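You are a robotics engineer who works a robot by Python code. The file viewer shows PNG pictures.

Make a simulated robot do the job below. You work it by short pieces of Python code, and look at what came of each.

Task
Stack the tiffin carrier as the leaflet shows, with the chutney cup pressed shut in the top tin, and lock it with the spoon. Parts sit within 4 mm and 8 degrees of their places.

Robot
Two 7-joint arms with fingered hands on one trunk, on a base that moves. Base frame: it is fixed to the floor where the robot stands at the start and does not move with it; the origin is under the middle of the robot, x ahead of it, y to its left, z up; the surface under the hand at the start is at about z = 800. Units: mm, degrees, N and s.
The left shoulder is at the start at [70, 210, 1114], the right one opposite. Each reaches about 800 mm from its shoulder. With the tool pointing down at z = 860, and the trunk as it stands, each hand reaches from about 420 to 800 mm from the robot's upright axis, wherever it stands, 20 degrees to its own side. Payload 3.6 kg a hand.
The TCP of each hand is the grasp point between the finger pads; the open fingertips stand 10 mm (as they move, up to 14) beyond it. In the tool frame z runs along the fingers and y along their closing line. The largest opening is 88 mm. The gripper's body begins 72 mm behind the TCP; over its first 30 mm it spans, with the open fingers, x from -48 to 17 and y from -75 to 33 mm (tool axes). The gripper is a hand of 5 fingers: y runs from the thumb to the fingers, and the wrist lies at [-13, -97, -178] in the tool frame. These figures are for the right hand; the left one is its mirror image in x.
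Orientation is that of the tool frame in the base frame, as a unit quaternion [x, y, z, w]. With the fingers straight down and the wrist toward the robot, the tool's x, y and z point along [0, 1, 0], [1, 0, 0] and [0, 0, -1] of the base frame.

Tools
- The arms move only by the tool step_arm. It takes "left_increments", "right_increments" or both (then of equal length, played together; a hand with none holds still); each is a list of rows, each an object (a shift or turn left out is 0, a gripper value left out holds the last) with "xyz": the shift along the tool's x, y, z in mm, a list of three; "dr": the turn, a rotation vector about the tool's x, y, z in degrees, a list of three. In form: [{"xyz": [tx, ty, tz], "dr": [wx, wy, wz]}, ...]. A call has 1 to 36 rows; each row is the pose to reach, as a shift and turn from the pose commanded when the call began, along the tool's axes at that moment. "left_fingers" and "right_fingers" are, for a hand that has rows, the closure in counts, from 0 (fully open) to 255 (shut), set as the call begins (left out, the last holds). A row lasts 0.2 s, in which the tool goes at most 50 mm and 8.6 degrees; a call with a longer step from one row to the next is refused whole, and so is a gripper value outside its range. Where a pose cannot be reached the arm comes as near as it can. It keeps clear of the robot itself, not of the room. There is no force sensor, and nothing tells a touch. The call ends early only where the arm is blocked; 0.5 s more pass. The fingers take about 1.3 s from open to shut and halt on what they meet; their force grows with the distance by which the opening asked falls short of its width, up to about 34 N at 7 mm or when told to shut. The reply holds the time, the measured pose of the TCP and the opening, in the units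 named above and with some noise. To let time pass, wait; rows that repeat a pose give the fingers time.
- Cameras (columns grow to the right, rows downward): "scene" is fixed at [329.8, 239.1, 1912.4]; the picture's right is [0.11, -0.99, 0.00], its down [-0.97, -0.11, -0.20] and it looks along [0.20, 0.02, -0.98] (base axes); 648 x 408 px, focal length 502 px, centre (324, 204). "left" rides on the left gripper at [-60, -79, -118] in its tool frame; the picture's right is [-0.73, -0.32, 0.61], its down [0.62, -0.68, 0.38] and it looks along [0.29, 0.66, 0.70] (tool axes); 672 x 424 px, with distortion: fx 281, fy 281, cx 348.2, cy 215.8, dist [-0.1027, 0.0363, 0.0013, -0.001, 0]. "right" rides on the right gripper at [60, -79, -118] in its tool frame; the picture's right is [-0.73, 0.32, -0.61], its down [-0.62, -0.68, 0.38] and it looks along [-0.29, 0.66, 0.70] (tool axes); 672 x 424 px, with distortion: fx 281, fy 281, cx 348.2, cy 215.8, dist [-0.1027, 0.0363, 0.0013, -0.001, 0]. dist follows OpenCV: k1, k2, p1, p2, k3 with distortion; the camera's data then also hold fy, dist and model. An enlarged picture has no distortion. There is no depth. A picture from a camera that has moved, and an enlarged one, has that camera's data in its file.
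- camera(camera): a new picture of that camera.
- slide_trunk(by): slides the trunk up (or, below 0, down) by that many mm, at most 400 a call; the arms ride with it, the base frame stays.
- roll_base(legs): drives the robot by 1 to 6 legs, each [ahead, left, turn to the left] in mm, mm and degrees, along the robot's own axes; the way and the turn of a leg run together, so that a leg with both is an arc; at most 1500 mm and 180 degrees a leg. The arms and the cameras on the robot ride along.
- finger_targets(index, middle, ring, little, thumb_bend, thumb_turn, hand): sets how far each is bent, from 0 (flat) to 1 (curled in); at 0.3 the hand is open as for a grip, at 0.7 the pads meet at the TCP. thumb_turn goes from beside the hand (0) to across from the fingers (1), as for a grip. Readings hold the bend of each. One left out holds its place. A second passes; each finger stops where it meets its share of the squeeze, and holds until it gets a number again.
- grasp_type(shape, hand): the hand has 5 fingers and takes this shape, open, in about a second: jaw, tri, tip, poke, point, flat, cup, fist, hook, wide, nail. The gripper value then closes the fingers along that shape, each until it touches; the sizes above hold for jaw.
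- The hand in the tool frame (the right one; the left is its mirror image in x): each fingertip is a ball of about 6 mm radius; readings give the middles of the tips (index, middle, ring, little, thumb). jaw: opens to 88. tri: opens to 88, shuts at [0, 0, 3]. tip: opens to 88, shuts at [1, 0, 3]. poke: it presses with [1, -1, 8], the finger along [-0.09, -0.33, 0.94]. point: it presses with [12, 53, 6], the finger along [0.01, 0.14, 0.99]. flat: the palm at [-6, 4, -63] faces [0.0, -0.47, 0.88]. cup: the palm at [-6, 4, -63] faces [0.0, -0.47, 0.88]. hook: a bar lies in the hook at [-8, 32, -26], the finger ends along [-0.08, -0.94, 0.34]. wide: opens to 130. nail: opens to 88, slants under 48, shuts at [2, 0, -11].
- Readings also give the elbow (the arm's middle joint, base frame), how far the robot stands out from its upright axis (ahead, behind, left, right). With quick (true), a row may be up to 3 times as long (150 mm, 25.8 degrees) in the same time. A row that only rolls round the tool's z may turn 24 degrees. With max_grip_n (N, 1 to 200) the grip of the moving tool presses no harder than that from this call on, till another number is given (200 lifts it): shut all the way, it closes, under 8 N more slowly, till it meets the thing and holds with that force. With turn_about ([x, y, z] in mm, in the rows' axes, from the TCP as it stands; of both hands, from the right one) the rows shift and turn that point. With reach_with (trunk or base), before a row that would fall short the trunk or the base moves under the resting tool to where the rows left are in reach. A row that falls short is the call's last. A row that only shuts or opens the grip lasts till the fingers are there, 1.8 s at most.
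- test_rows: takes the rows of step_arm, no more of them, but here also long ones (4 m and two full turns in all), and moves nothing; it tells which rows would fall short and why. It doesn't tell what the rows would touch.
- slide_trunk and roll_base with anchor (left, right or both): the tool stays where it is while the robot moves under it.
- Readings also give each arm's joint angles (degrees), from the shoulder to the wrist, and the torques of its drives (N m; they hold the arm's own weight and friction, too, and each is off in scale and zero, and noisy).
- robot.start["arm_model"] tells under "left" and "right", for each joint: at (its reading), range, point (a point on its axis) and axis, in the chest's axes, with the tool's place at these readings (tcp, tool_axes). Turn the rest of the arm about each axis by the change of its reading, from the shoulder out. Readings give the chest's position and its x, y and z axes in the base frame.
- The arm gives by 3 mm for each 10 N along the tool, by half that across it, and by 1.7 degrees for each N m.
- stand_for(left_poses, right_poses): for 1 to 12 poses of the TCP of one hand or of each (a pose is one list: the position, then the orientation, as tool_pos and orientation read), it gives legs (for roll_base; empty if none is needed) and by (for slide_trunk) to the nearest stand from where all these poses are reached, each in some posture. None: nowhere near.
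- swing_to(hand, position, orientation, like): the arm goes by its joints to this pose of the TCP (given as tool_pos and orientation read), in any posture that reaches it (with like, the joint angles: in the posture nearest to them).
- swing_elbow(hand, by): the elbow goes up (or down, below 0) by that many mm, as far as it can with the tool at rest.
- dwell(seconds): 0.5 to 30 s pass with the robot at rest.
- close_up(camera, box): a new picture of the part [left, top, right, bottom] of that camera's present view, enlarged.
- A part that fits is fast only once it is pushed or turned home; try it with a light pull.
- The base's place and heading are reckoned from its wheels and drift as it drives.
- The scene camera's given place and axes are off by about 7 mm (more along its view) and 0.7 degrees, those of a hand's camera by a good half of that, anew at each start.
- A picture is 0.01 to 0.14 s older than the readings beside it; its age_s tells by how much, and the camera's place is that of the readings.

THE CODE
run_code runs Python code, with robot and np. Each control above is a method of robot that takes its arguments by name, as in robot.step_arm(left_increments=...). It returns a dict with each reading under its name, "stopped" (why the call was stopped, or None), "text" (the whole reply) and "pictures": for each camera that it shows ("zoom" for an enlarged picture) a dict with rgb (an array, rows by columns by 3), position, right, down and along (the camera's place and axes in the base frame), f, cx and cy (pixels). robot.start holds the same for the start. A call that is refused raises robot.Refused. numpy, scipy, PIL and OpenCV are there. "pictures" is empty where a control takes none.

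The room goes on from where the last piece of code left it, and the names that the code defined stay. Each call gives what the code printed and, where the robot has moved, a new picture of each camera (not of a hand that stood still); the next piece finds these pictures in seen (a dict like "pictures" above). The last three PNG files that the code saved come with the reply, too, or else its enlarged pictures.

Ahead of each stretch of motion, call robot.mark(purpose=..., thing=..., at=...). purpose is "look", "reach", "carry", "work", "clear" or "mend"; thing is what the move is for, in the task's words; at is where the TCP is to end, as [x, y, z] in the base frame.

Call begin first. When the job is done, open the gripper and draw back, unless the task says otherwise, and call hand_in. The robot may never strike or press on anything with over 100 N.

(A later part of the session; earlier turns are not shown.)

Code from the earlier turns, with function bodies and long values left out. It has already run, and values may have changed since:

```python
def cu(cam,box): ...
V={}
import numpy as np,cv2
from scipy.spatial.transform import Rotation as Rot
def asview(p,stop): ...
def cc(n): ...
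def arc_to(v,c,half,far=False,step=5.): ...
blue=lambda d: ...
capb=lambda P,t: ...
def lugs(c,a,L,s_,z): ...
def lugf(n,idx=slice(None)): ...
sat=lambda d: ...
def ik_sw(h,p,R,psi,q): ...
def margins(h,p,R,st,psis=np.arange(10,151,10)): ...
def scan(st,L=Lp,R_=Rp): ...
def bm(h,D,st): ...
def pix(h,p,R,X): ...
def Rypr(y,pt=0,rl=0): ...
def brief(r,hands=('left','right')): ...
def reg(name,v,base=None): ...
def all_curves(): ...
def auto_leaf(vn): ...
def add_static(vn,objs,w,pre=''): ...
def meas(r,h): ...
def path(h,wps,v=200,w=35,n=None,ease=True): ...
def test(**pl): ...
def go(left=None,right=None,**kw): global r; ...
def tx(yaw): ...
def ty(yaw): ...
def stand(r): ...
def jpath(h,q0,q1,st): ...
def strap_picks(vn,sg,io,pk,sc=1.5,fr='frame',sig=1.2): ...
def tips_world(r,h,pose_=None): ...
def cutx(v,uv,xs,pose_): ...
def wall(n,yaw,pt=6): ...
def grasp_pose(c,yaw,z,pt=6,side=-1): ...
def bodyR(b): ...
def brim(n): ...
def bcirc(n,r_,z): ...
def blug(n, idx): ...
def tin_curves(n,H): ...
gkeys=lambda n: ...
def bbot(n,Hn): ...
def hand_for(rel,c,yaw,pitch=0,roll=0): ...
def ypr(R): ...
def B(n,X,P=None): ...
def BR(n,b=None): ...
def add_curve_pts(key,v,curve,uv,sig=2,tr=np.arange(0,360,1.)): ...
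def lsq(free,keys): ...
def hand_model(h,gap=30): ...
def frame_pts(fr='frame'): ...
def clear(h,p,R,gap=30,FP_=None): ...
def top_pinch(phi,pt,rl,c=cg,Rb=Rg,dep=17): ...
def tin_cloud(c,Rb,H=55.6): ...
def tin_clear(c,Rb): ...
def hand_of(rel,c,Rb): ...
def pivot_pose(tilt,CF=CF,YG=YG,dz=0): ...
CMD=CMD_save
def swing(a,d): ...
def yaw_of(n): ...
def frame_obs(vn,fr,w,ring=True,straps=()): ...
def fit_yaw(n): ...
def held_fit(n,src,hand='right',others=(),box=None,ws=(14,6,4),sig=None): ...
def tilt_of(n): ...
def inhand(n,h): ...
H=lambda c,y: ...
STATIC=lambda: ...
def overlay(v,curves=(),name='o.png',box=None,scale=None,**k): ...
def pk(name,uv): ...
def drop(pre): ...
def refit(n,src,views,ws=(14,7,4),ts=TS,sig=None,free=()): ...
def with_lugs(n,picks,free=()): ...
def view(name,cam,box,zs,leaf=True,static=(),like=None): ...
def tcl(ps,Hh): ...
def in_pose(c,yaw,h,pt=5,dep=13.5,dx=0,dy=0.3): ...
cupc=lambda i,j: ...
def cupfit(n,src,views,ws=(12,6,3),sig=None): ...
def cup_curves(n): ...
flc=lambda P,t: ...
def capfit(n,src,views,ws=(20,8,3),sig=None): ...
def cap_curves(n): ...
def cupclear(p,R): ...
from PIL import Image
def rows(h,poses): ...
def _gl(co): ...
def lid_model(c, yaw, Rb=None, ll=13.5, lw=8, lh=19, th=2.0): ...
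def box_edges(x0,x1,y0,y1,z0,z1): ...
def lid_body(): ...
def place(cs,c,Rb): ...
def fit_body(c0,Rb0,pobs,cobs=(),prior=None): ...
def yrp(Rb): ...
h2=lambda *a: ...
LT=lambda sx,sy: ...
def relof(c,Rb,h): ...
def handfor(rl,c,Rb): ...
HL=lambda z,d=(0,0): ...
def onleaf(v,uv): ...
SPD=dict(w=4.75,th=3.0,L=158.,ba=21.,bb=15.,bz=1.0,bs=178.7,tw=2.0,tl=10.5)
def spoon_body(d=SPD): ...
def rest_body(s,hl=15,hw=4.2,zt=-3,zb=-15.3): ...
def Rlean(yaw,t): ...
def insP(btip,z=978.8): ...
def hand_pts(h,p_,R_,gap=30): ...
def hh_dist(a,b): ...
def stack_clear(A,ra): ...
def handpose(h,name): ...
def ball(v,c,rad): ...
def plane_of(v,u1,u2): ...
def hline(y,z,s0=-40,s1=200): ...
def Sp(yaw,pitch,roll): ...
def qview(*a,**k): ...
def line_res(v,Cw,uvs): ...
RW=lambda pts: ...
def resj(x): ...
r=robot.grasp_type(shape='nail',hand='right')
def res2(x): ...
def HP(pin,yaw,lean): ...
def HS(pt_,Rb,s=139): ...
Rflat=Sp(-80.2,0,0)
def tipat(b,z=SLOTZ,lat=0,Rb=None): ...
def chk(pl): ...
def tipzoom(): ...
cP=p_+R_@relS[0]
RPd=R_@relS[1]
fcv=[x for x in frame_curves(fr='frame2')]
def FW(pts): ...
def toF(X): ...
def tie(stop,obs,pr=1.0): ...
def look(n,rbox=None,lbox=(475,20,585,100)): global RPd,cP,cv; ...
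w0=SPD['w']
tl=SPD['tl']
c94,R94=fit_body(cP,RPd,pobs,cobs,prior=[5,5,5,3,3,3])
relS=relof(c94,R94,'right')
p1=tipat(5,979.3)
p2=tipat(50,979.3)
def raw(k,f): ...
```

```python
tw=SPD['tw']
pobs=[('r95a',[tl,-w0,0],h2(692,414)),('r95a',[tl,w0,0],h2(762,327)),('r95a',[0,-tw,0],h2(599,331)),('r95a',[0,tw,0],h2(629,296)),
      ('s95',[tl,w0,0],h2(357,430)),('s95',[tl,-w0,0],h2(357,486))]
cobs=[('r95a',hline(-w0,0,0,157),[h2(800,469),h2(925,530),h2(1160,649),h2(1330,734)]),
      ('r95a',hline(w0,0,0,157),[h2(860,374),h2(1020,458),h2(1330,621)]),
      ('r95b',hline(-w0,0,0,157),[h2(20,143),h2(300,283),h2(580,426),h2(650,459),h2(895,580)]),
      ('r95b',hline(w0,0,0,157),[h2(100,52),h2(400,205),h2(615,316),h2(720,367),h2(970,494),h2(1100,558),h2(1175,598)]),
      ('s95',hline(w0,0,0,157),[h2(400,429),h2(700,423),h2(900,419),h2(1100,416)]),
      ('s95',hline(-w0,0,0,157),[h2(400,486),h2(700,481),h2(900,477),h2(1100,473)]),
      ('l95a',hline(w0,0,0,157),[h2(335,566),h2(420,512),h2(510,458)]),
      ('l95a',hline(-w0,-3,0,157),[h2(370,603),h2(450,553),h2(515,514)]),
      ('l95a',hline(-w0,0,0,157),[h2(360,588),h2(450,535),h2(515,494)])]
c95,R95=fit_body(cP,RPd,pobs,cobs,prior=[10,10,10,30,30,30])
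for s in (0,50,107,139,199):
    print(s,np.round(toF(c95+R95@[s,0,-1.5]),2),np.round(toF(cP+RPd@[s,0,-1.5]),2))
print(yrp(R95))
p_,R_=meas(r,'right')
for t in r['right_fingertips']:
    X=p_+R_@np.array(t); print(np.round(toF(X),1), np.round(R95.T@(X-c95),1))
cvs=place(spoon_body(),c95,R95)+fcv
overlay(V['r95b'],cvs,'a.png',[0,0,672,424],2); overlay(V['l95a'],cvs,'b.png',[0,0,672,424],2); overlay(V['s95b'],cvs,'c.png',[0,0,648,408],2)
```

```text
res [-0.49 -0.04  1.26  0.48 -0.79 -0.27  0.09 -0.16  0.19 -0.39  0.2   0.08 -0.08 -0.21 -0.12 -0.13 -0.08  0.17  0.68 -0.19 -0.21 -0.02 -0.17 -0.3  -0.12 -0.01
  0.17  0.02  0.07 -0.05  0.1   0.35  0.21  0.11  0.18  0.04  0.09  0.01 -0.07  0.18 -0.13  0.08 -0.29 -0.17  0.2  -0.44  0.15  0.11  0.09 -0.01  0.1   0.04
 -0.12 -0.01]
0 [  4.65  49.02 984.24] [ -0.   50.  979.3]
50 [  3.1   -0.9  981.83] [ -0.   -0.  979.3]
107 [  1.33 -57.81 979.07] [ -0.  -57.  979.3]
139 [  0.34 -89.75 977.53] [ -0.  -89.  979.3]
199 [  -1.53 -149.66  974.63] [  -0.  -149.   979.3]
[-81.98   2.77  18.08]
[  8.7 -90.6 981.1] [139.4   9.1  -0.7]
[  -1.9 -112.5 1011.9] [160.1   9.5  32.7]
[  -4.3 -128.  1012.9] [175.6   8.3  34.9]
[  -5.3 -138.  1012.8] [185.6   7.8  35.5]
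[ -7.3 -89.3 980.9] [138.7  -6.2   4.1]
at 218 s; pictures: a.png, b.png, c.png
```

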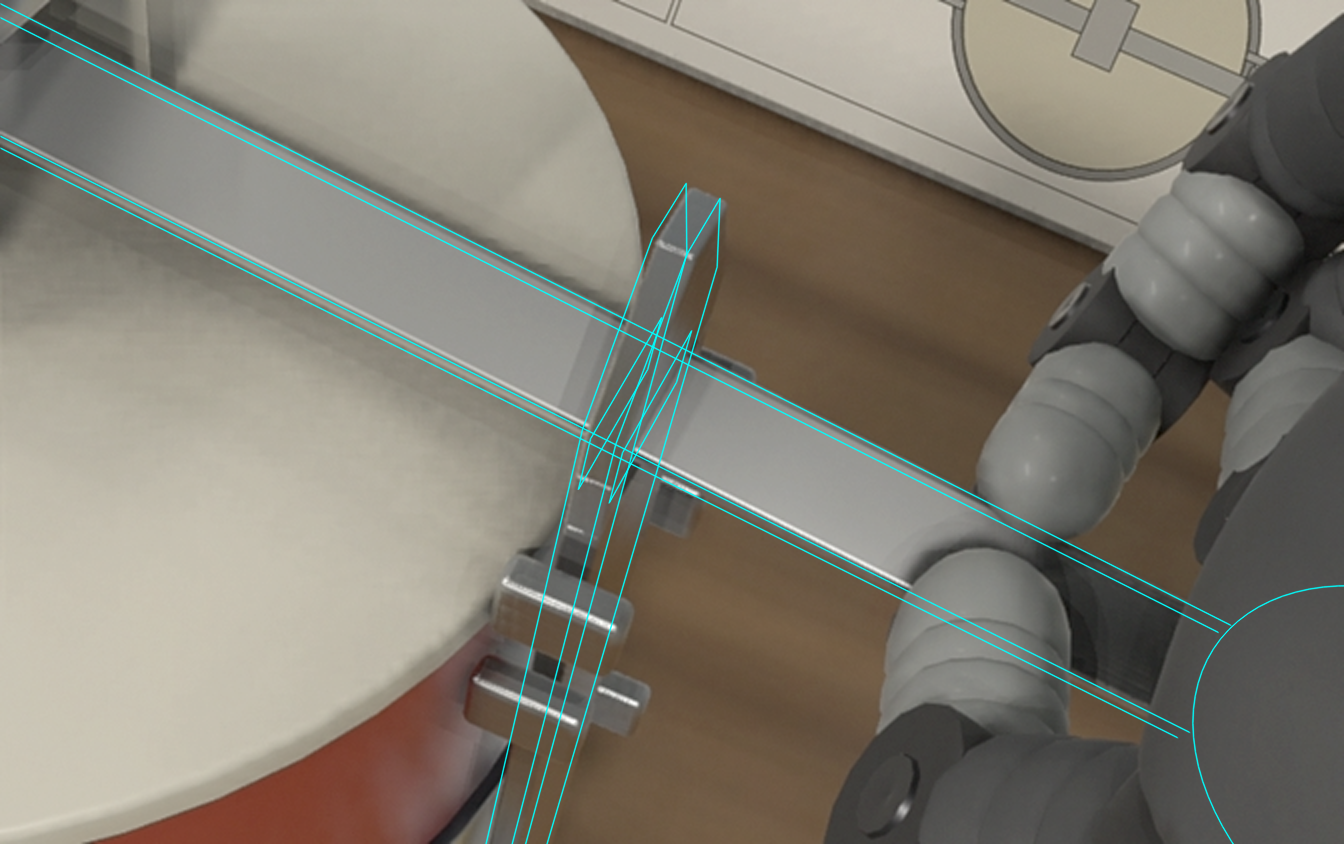

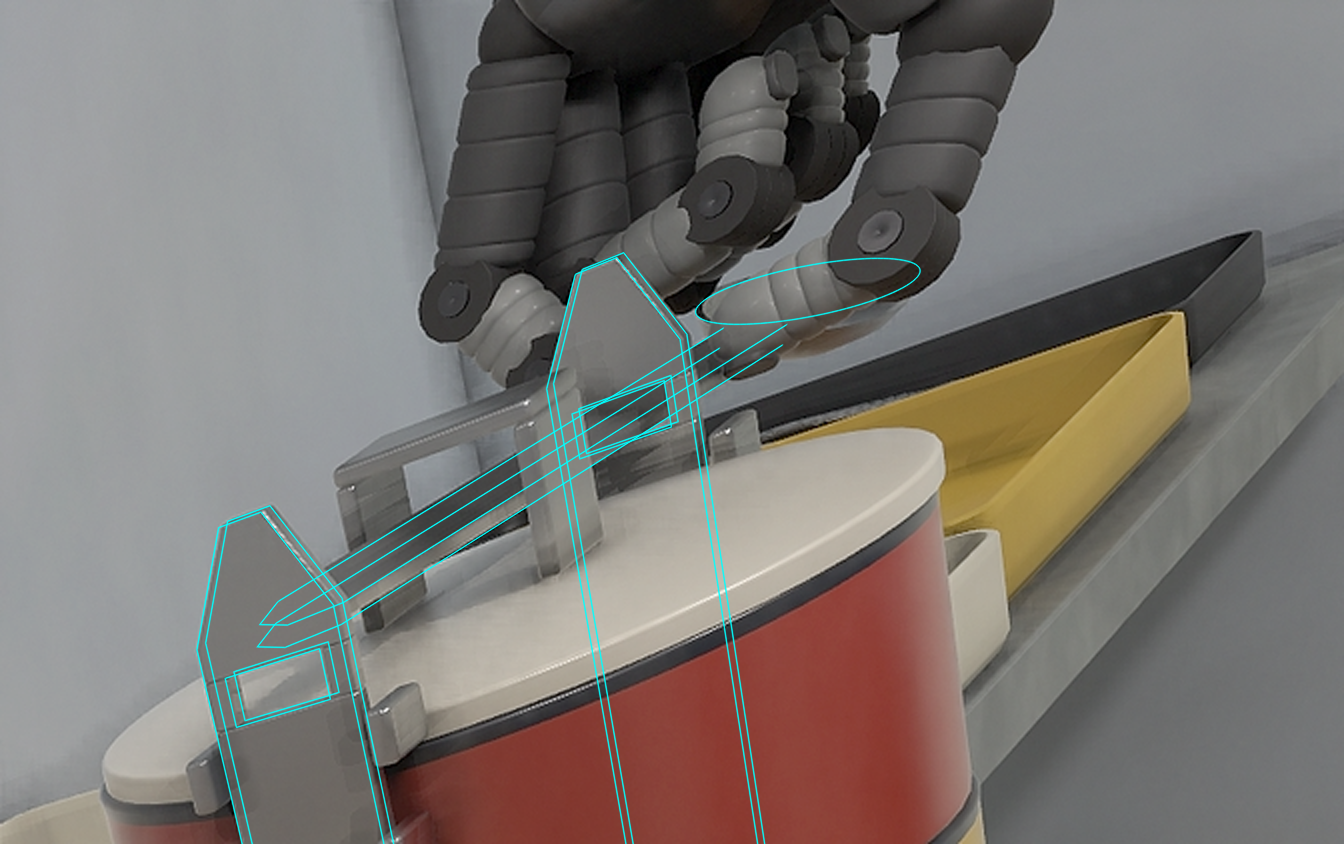

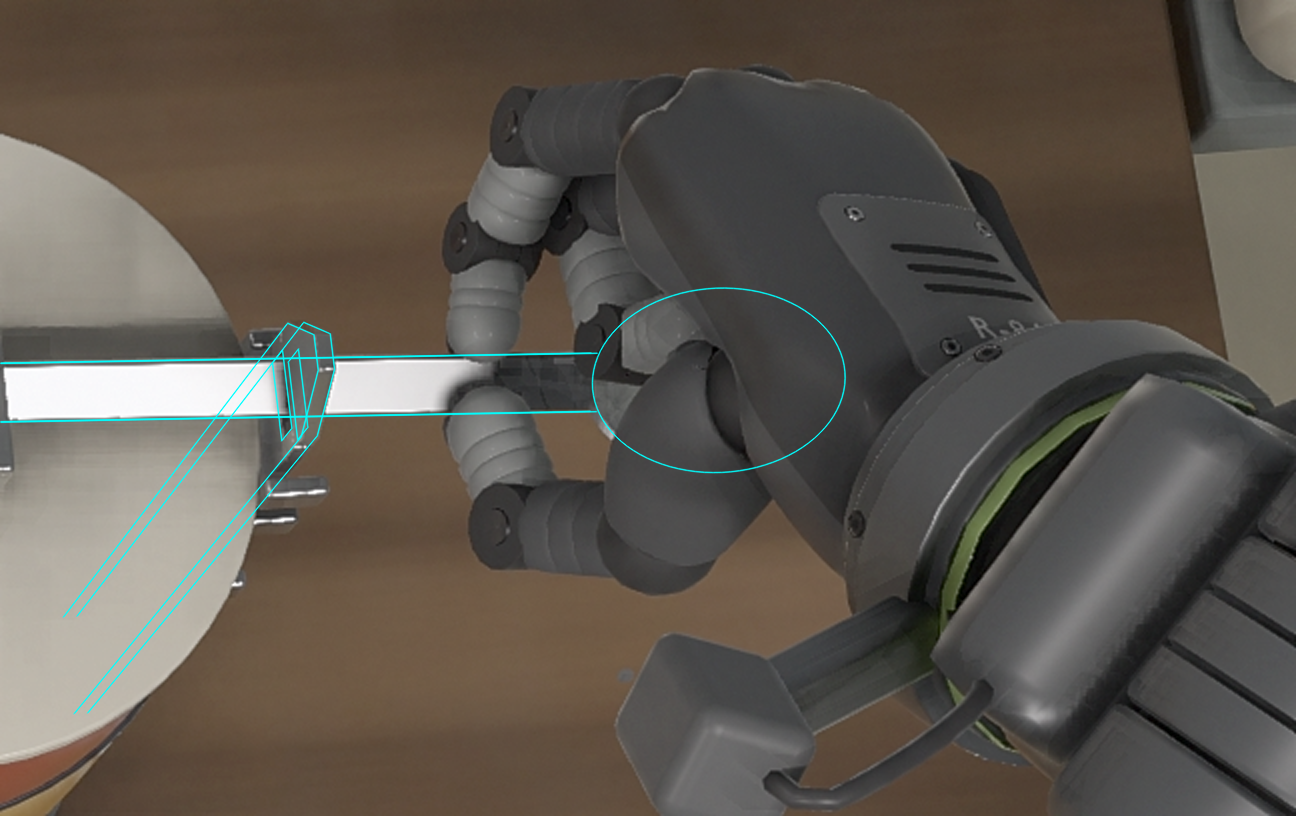

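```python
relS=relof(c95,R95,'right')
y_,pi_,ro_=yrp(R95)
Rt=Sp(-80.2-0.1,0.0,ro_)
print(yrp(Rt), yrp(Sp(y_,pi_,ro_)))
p3=tipat(52,978.9,lat=0.6,Rb=Rt)
print(CMD['right'][0],p3[0],np.degrees(Rot.from_matrix(p3[1]@CMD['right'][1].T).as_rotvec()))
for b in (52,60,66,68):
    p_,R_=tipat(b,978.9,lat=0.6,Rb=Rt)
    print(b,[np.round(toF(p_+R_@np.array(t)),1).tolist() for t in (r['right_fingertips'][0],r['right_fingertips'][4])])
test(right=path('right',[p3,tipat(68,978.9,lat=0.6,Rb=Rt)],v=20,w=5))
```

```text
[-80.3   -0.    18.08] [-81.98   2.77  18.08]
[648.36  11.09 969.28] [647.93  13.51 970.6 ] [-2.73 -0.43  1.68]
52 [[9.6, -87.5, 981.6], [-6.4, -86.8, 981.3]]
60 [[9.6, -79.5, 981.6], [-6.4, -78.8, 981.3]]
66 [[9.6, -73.5, 981.6], [-6.4, -72.8, 981.3]]
68 [[9.6, -71.5, 981.6], [-6.4, -70.8, 981.3]]
every row is in reach
right fingertips at the last pose, as now bent (base frame): [[650.0, 28.0, 983.0], [644.0, 6.0, 1014.0], [645.0, -10.0, 1015.0], [645.0, -20.0, 1016.0], [634.0, 26.0, 982.0]]
at 218 s; pictures: scene
```

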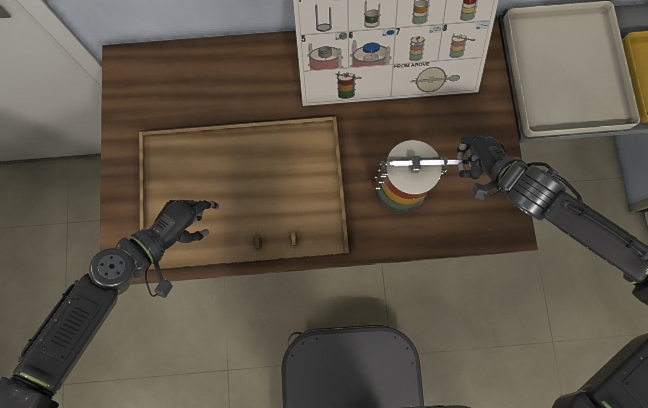

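```python
go(right=path('right',[p3],v=20,w=6))
look(96,rbox=(20,90,220,216))
```

```text
t 219.4 stopped None
right [646.9, 13.2, 972.4] ypr [ 8.96 -2.02 19.29] gap 4.7 q [76.9, 63.3, -87.0, 111.0, 57.1, -46.6, 65.7] 
   tq [9.3, 1.52, 5.59, -0.06, -0.3, 0.66, 0.24] tips [[2.3, 6.1, -10.6], [-6.9, -2.6, -47.8], [-21.0, -4.3, -54.5], [-30.3, -4.9, -58.2], [3.0, -9.9, -10.7]] bend [0.75, 0.99, 1.0, 1.0, 0.5, 1.0]
robot [68.0, 121.8, 9.6] chest [72.7, 123.9, 1203.6]
   err right [-1.03 -0.31  1.8 ] [ 0.13  0.04 -0.46]
leaf r96 99
leaf r96 105
r96 [-0.43 -0.04  0.7   0.14 -0.03 -0.  ]
leaf_r96 n210 0.05
at 219 s; pictures: scene, a.png, b.png, c.png
```

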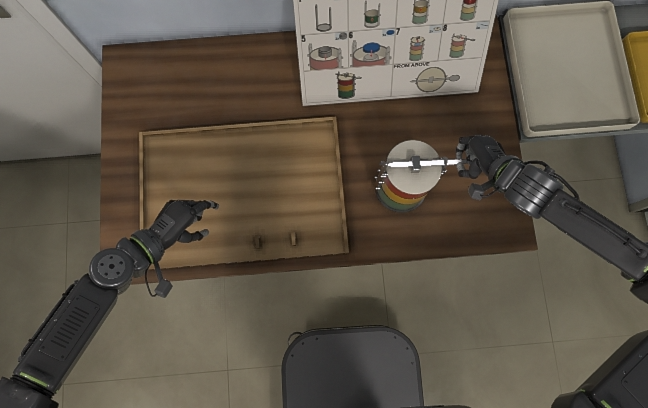

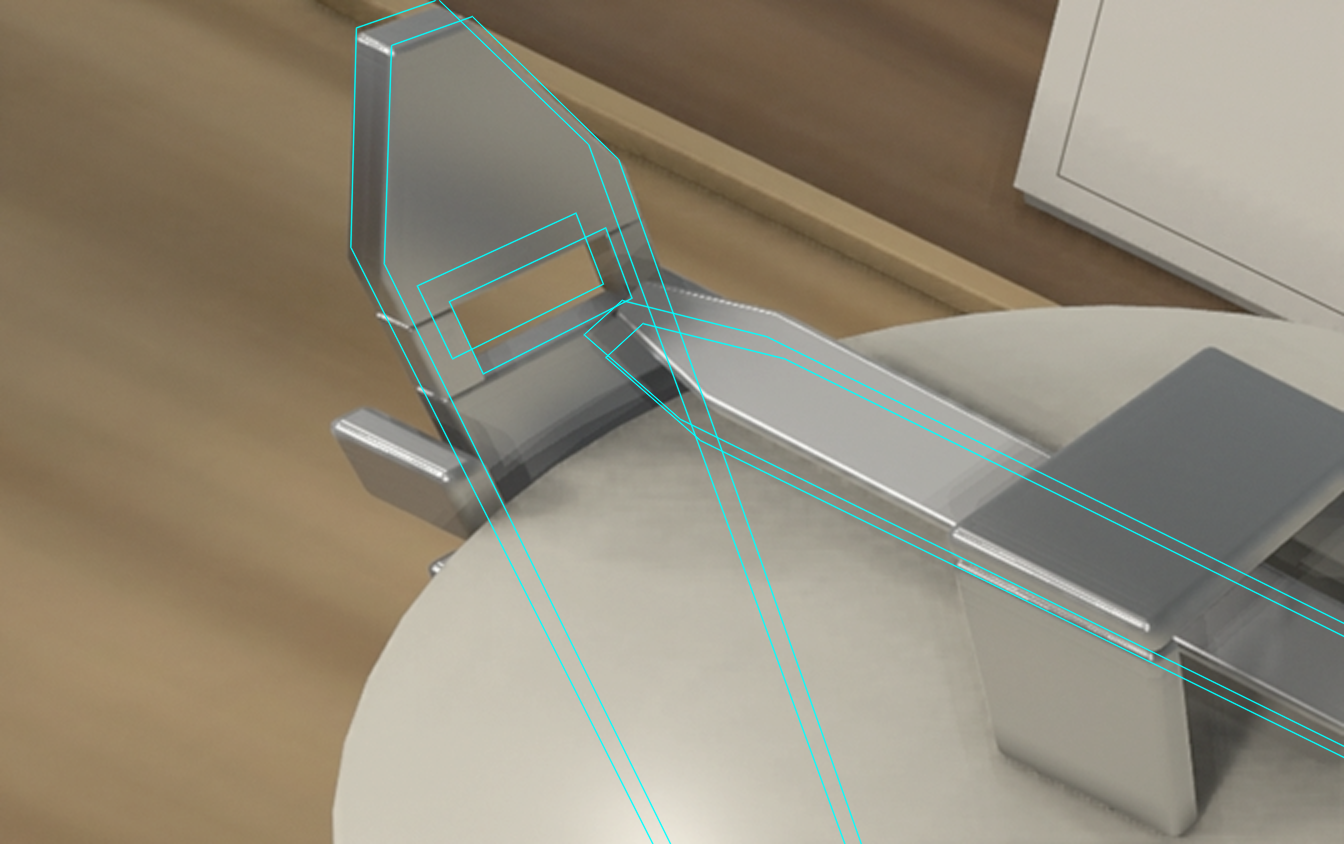

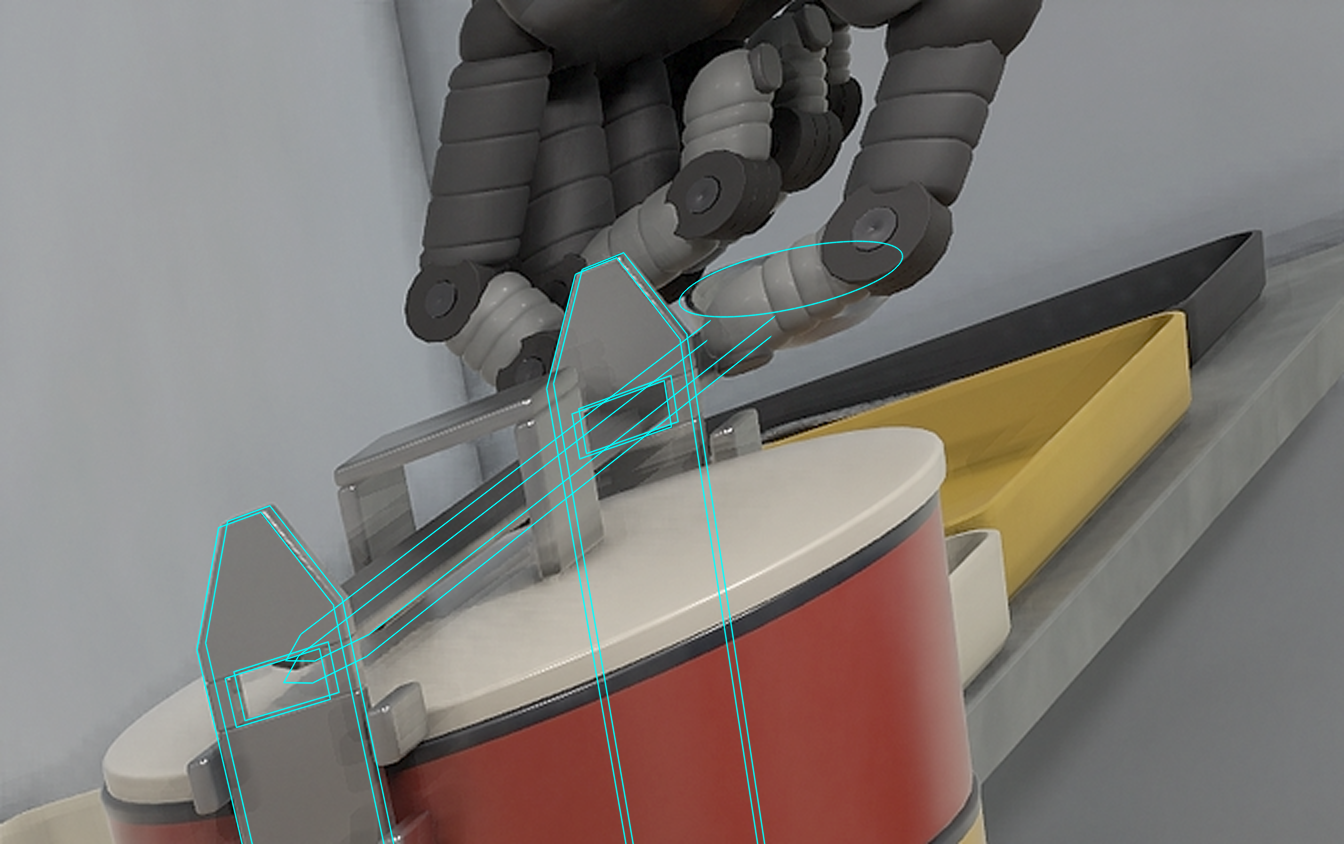

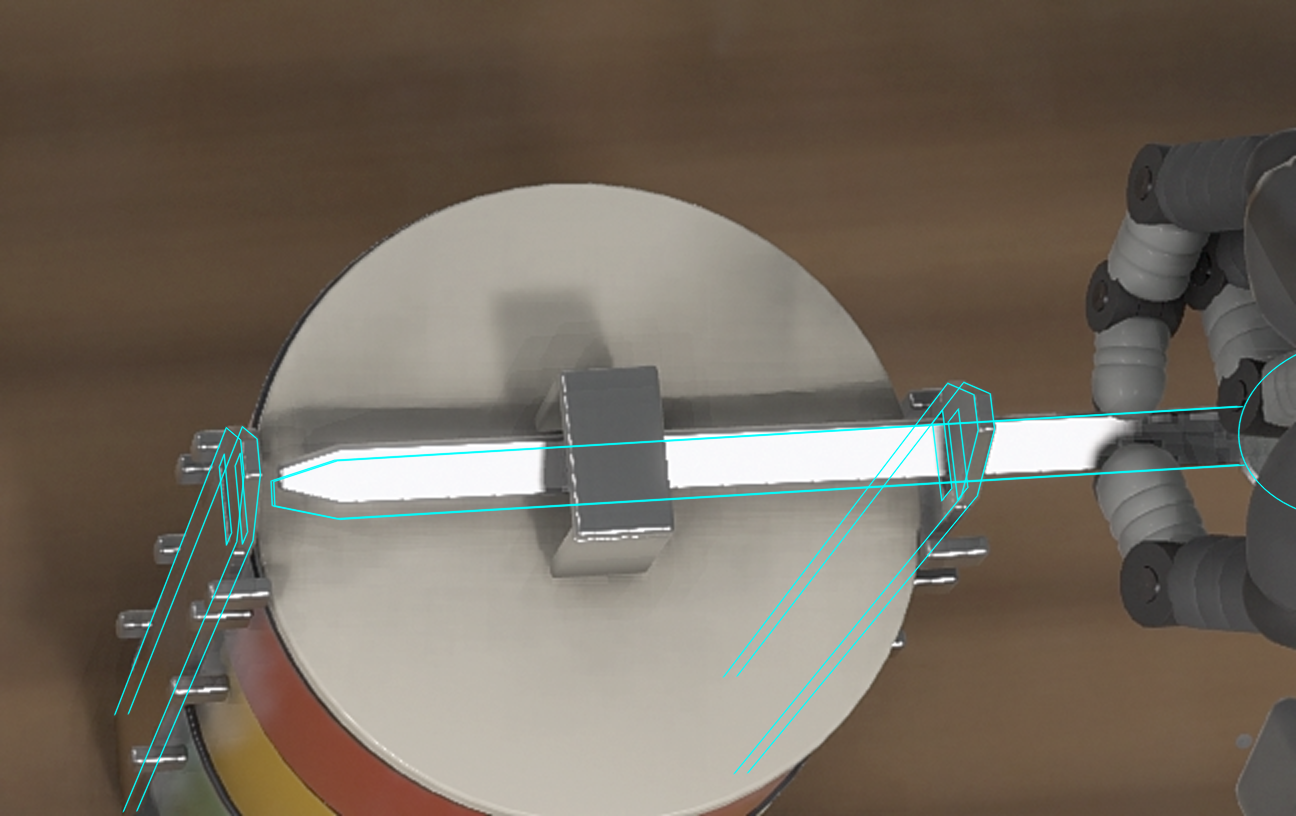

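```python
V['r96b']=asview(cu('right',[200,170,400,296]),'r96')
V['l96b']=asview(cu('left',[485,55,530,85]),'l91')
raw('r96a','a.png'); raw('r96b','b.png'); raw('l96b','c.png')
```

```text
at 219 s; pictures: a.png, b.png, c.png
```

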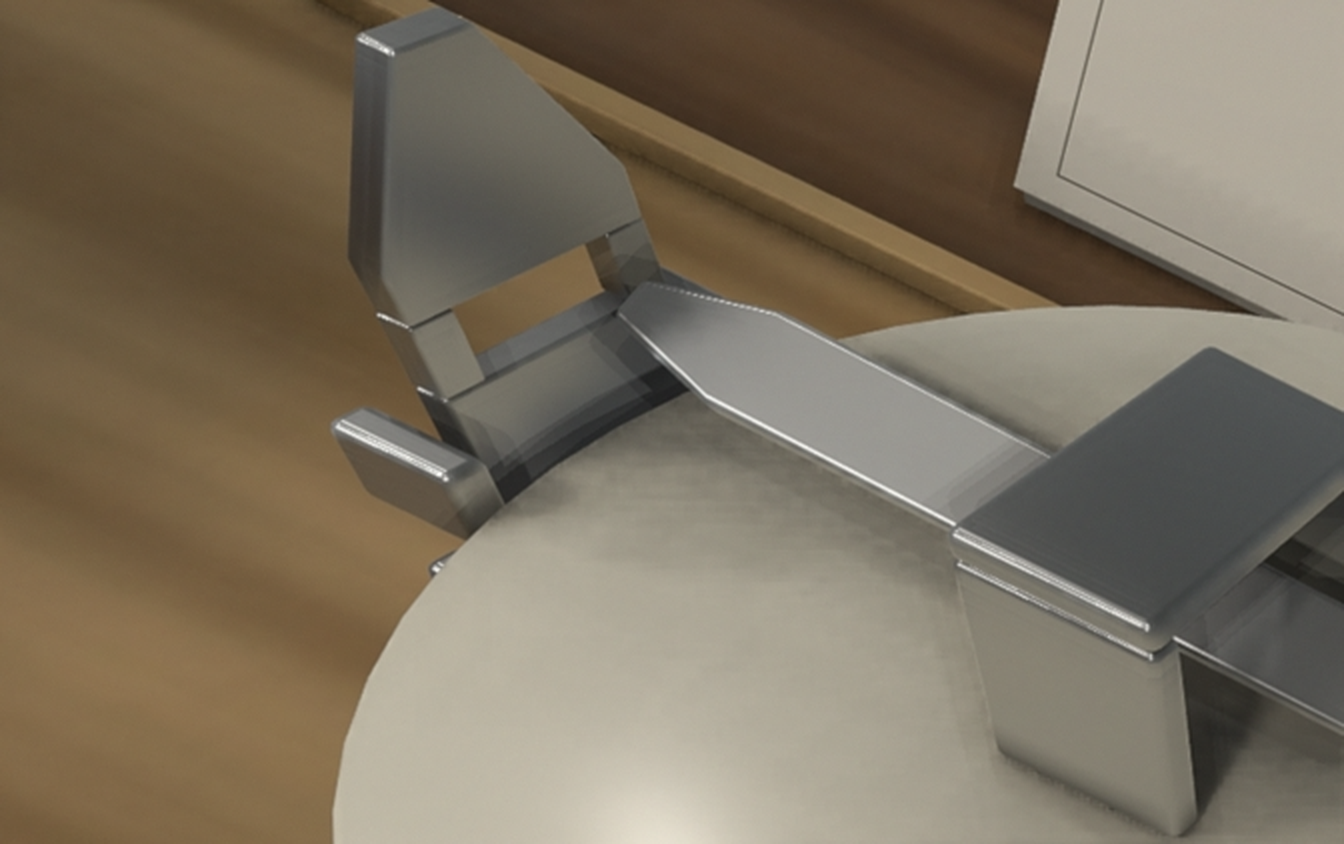

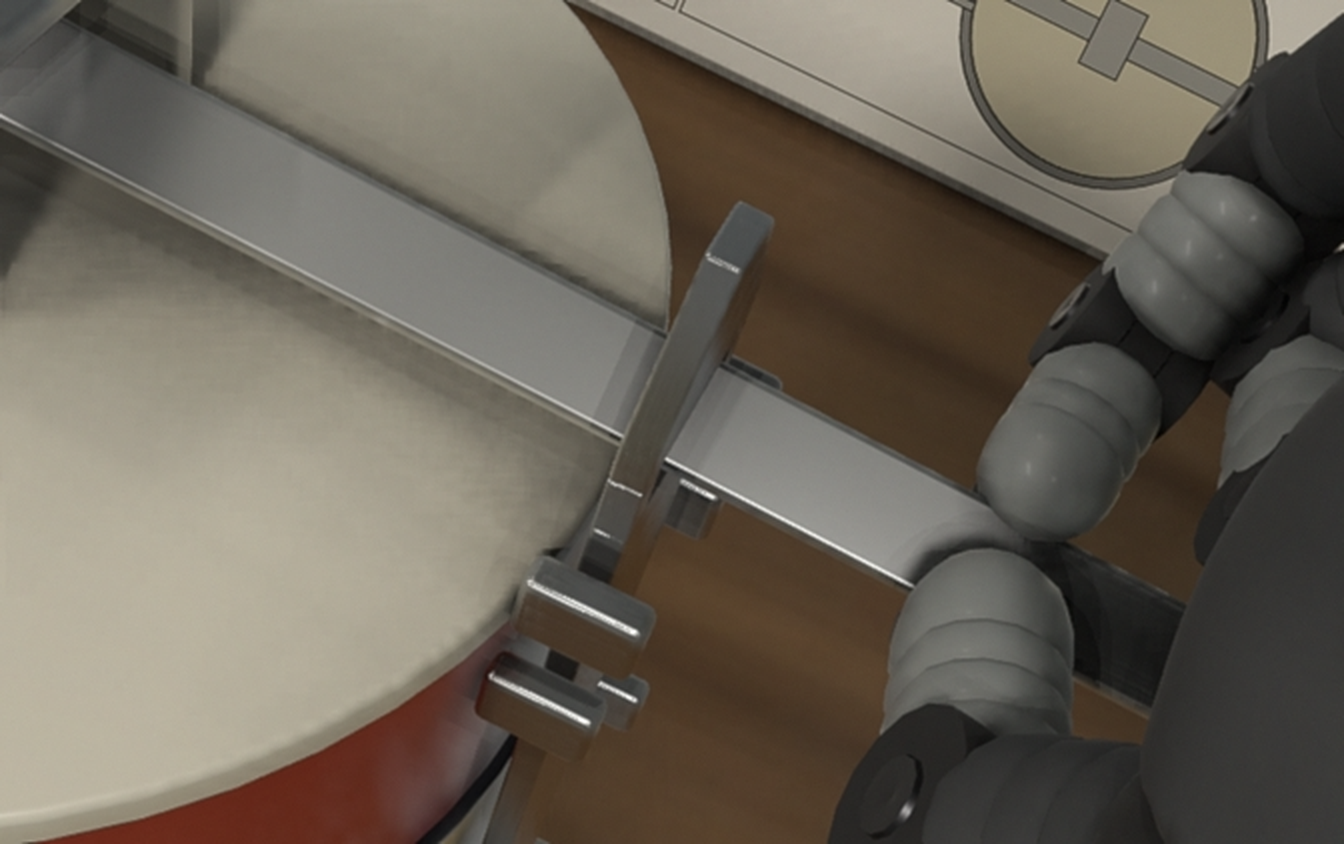

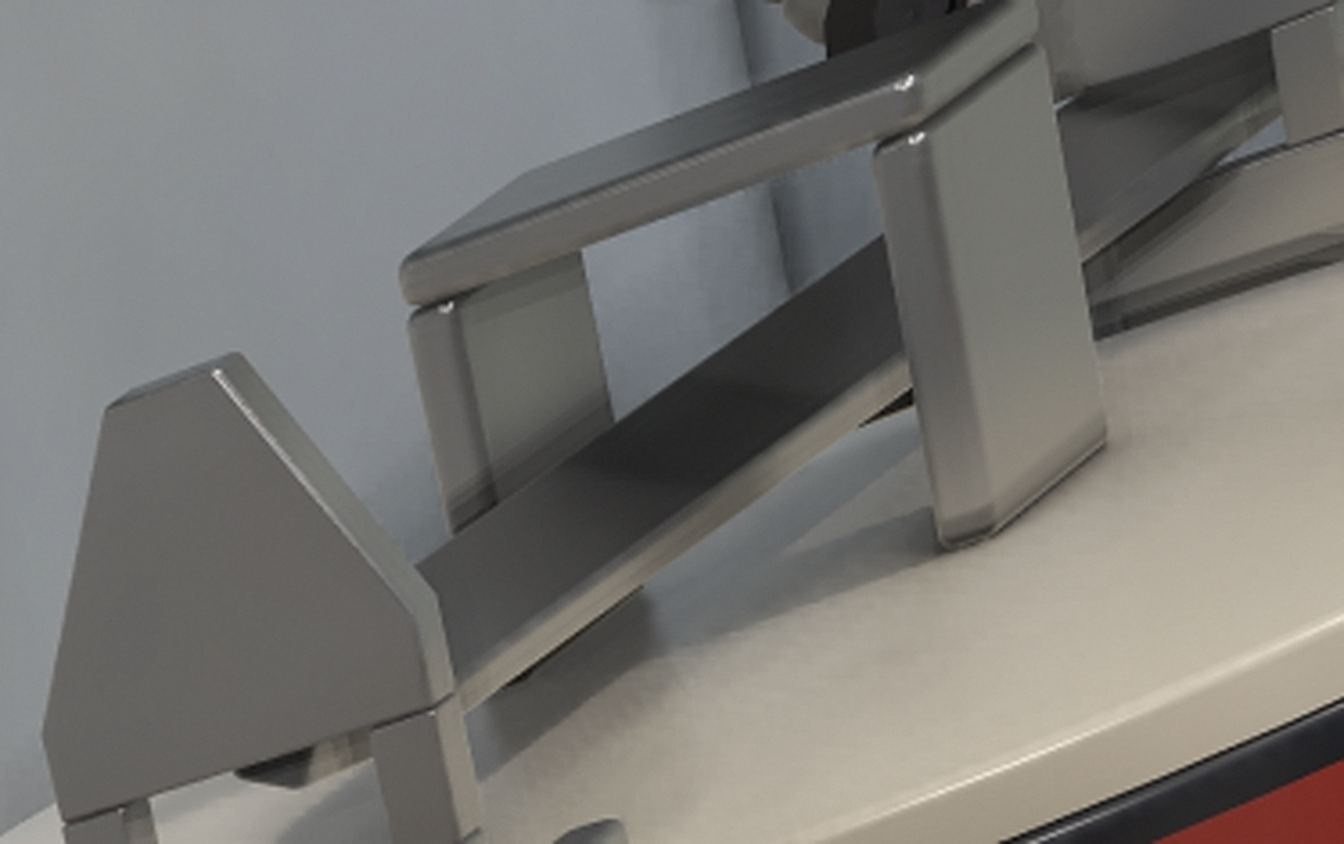

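```python
pobs=[('r96a',[tl,-w0,0],h2(706,398)),('r96a',[tl,w0,0],h2(778,313)),('r96a',[0,-tw,0],h2(616,314)),('r96a',[0,tw,0],h2(646,281)),
      ('s96',[tl,w0,0],h2(343,447)),('s96',[tl,-w0,0],h2(343,503))]
cobs=[('r96a',hline(-w0,0,0,157),[h2(800,448),h2(945,521),h2(1190,648),h2(1330,722)]),
      ('r96a',hline(w0,0,0,157),[h2(840,343),h2(1045,452)]),
      ('r96b',hline(-w0,0,0,157),[h2(20,125),h2(300,272),h2(610,435),h2(680,468),h2(900,581)]),
      ('r96b',hline(w0,0,0,157),[h2(100,40),h2(400,196),h2(655,330),h2(740,375),h2(970,494),h2(1100,560),h2(1175,600)]),
      ('s96',hline(w0,0,0,157),[h2(400,444),h2(700,431),h2(900,422),h2(1090,415)]),
      ('s96',hline(-w0,0,0,157),[h2(400,501),h2(700,488),h2(900,479),h2(1090,472)]),
      ('l96b',hline(w0,0,0,157),[h2(420,563),h2(610,430),h2(880,237)]),
      ('l96b',hline(-w0,-3,0,157),[h2(470,708),h2(640,588),h2(860,427)])]
c96,R96=fit_body(cP,RPd,pobs,cobs,prior=[10,10,10,30,30,30])
for s in (0,50,110,139,199):
    print(s,np.round(toF(c96+R96@[s,0,-1.5]),2),np.round(toF(cP+RPd@[s,0,-1.5]),2))
print(yrp(R96))
cvs=place(spoon_body(),c96,R96)+fcv
overlay(V['r96a'],cvs,'a.png',[0,0,672,424],2); overlay(V['l96b'],cvs,'b.png',[0,0,672,424],2); overlay(V['s96'],cvs,'c.png',[0,0,648,408],2)
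```

```text
res [-0.08  0.06  1.33  0.23 -0.68 -0.3   0.12 -0.47 -0.04 -0.2   0.17  0.22  0.03 -0.14 -0.13 -0.02  0.15  0.3  -0.3  -0.17  0.   -0.23 -0.3   0.26  0.2   0.26
  0.3   0.22  0.08  0.14  0.11  0.06 -0.03  0.14 -0.16 -0.2  -0.28 -0.1  -0.11 -0.02 -0.14 -0.28 -0.01 -0.02  0.04 -0.01  0.03  0.01 -0.01 -0.01]
0 [  2.64  51.11 980.55] [  0.6  52.  978.9]
50 [  1.9    1.13 979.72] [  0.51   2.   978.9 ]
110 [  1.02 -58.86 978.73] [  0.41 -58.   978.9 ]
139 [  0.59 -87.85 978.25] [  0.36 -87.   978.9 ]
199 [  -0.29 -147.84  977.26] [   0.25 -147.    978.9 ]
[-81.04   0.95  19.98]
at 219 s; pictures: a.png, b.png, c.png
```

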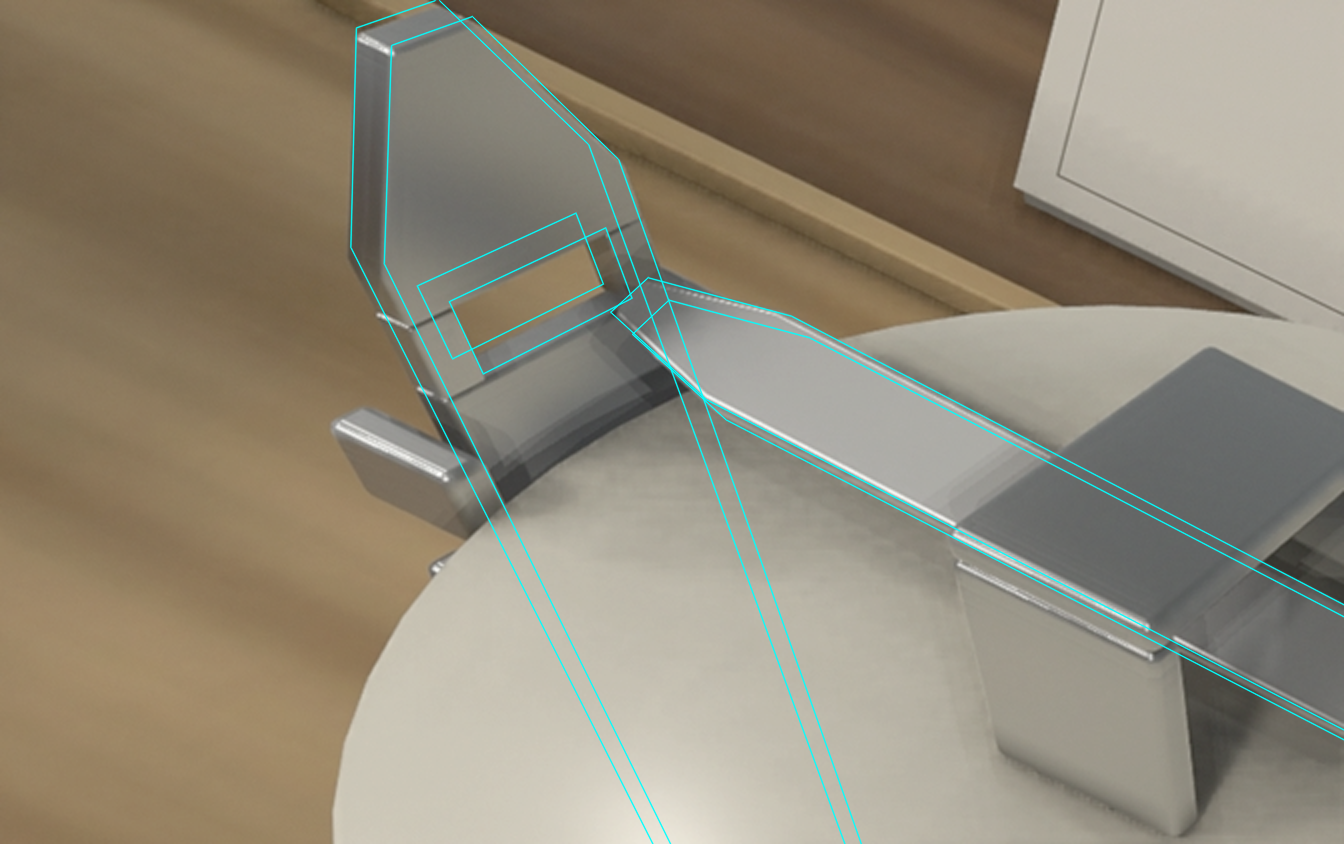

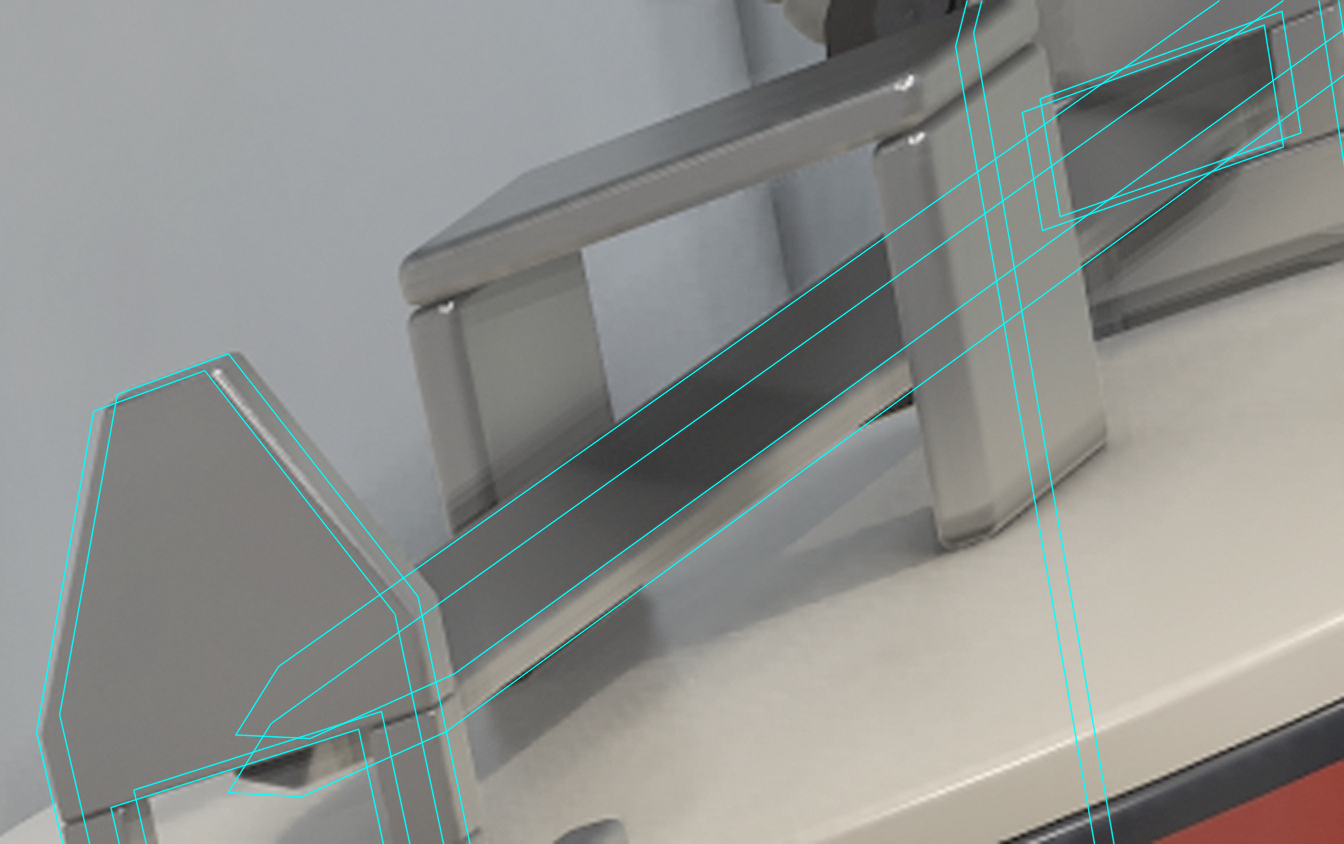

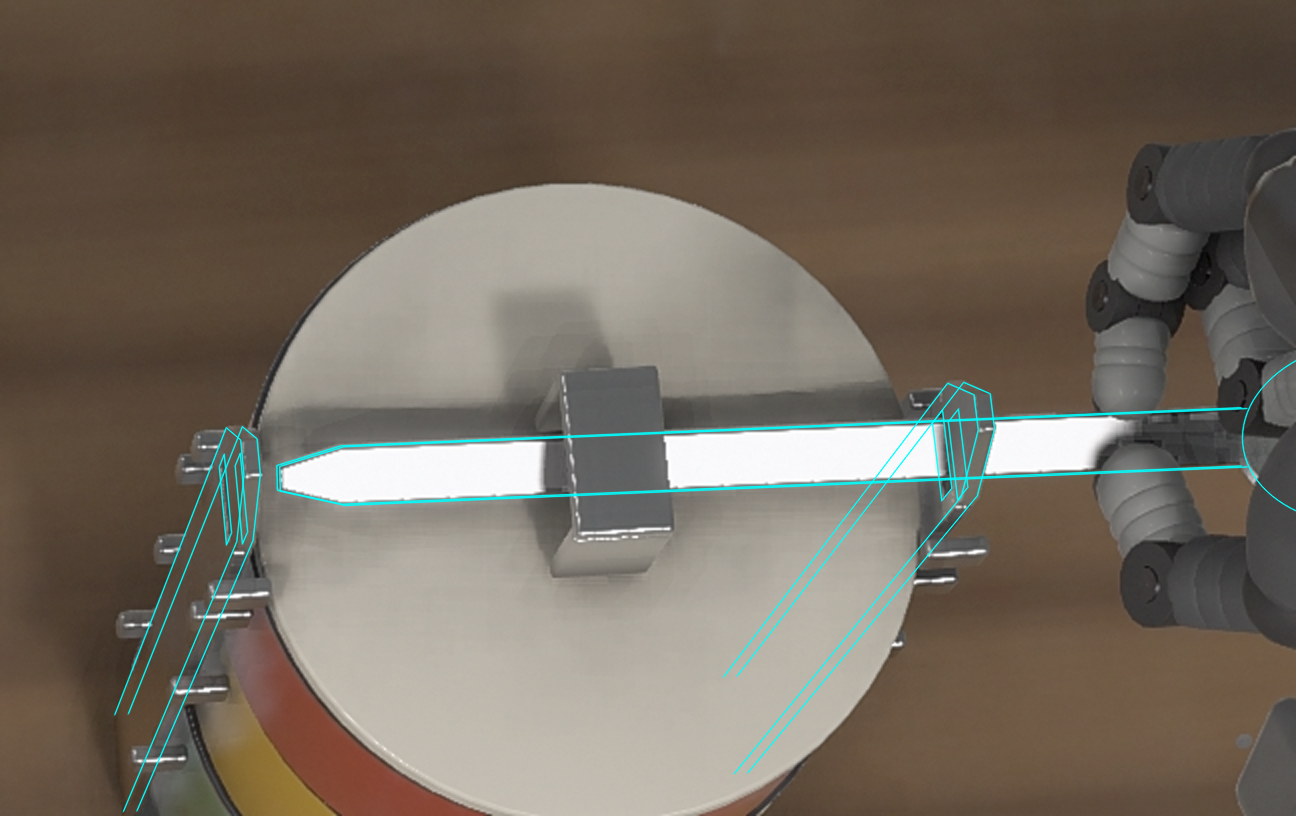

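```python
relS=relof(c96,R96,'right')
Rt=Sp(-80.2+0.35,-0.2,yrp(R96)[2])
p4=tipat(53,978.45,lat=-0.2,Rb=Rt); p5=tipat(60,978.45,lat=-0.2,Rb=Rt)
print(CMD['right'][0],p4[0],np.degrees(Rot.from_matrix(p4[1]@CMD['right'][1].T).as_rotvec()))
go(right=path('right',[p4,p5],v=10,w=3))
look(97,rbox=(20,90,220,216),lbox=(485,55,530,85))
```

```text
[647.93  13.51 970.6 ] [647.64  15.25 971.25] [-1.13 -0.19  1.19]
t 221.2 stopped None
right [646.5, 20.5, 972.0] ypr [10.47 -1.82 17.97] gap 4.5 q [77.4, 61.9, -86.9, 111.0, 57.1, -48.1, 64.9] 
   tq [8.05, -0.04, 5.22, 0.87, -0.14, 0.93, 0.32] tips [[2.6, 7.1, -10.6], [-6.9, -2.6, -47.8], [-21.0, -4.3, -54.5], [-30.3, -4.9, -58.2], [0.6, -10.0, -11.8]] bend [0.75, 0.99, 1.0, 1.0, 0.5, 1.0]
robot [68.0, 121.7, 9.6] chest [72.7, 123.3, 1203.6]
   err right [ 0.05 -1.65  0.75] [-0.07  0.19 -0.18]
leaf r97 101
leaf r97 103
r97 [ 0.21  0.07 -0.06  0.03 -0.   -0.01]
leaf_r97 n206 0.04
at 221 s; pictures: scene, right, a.png, b.png, c.png
```

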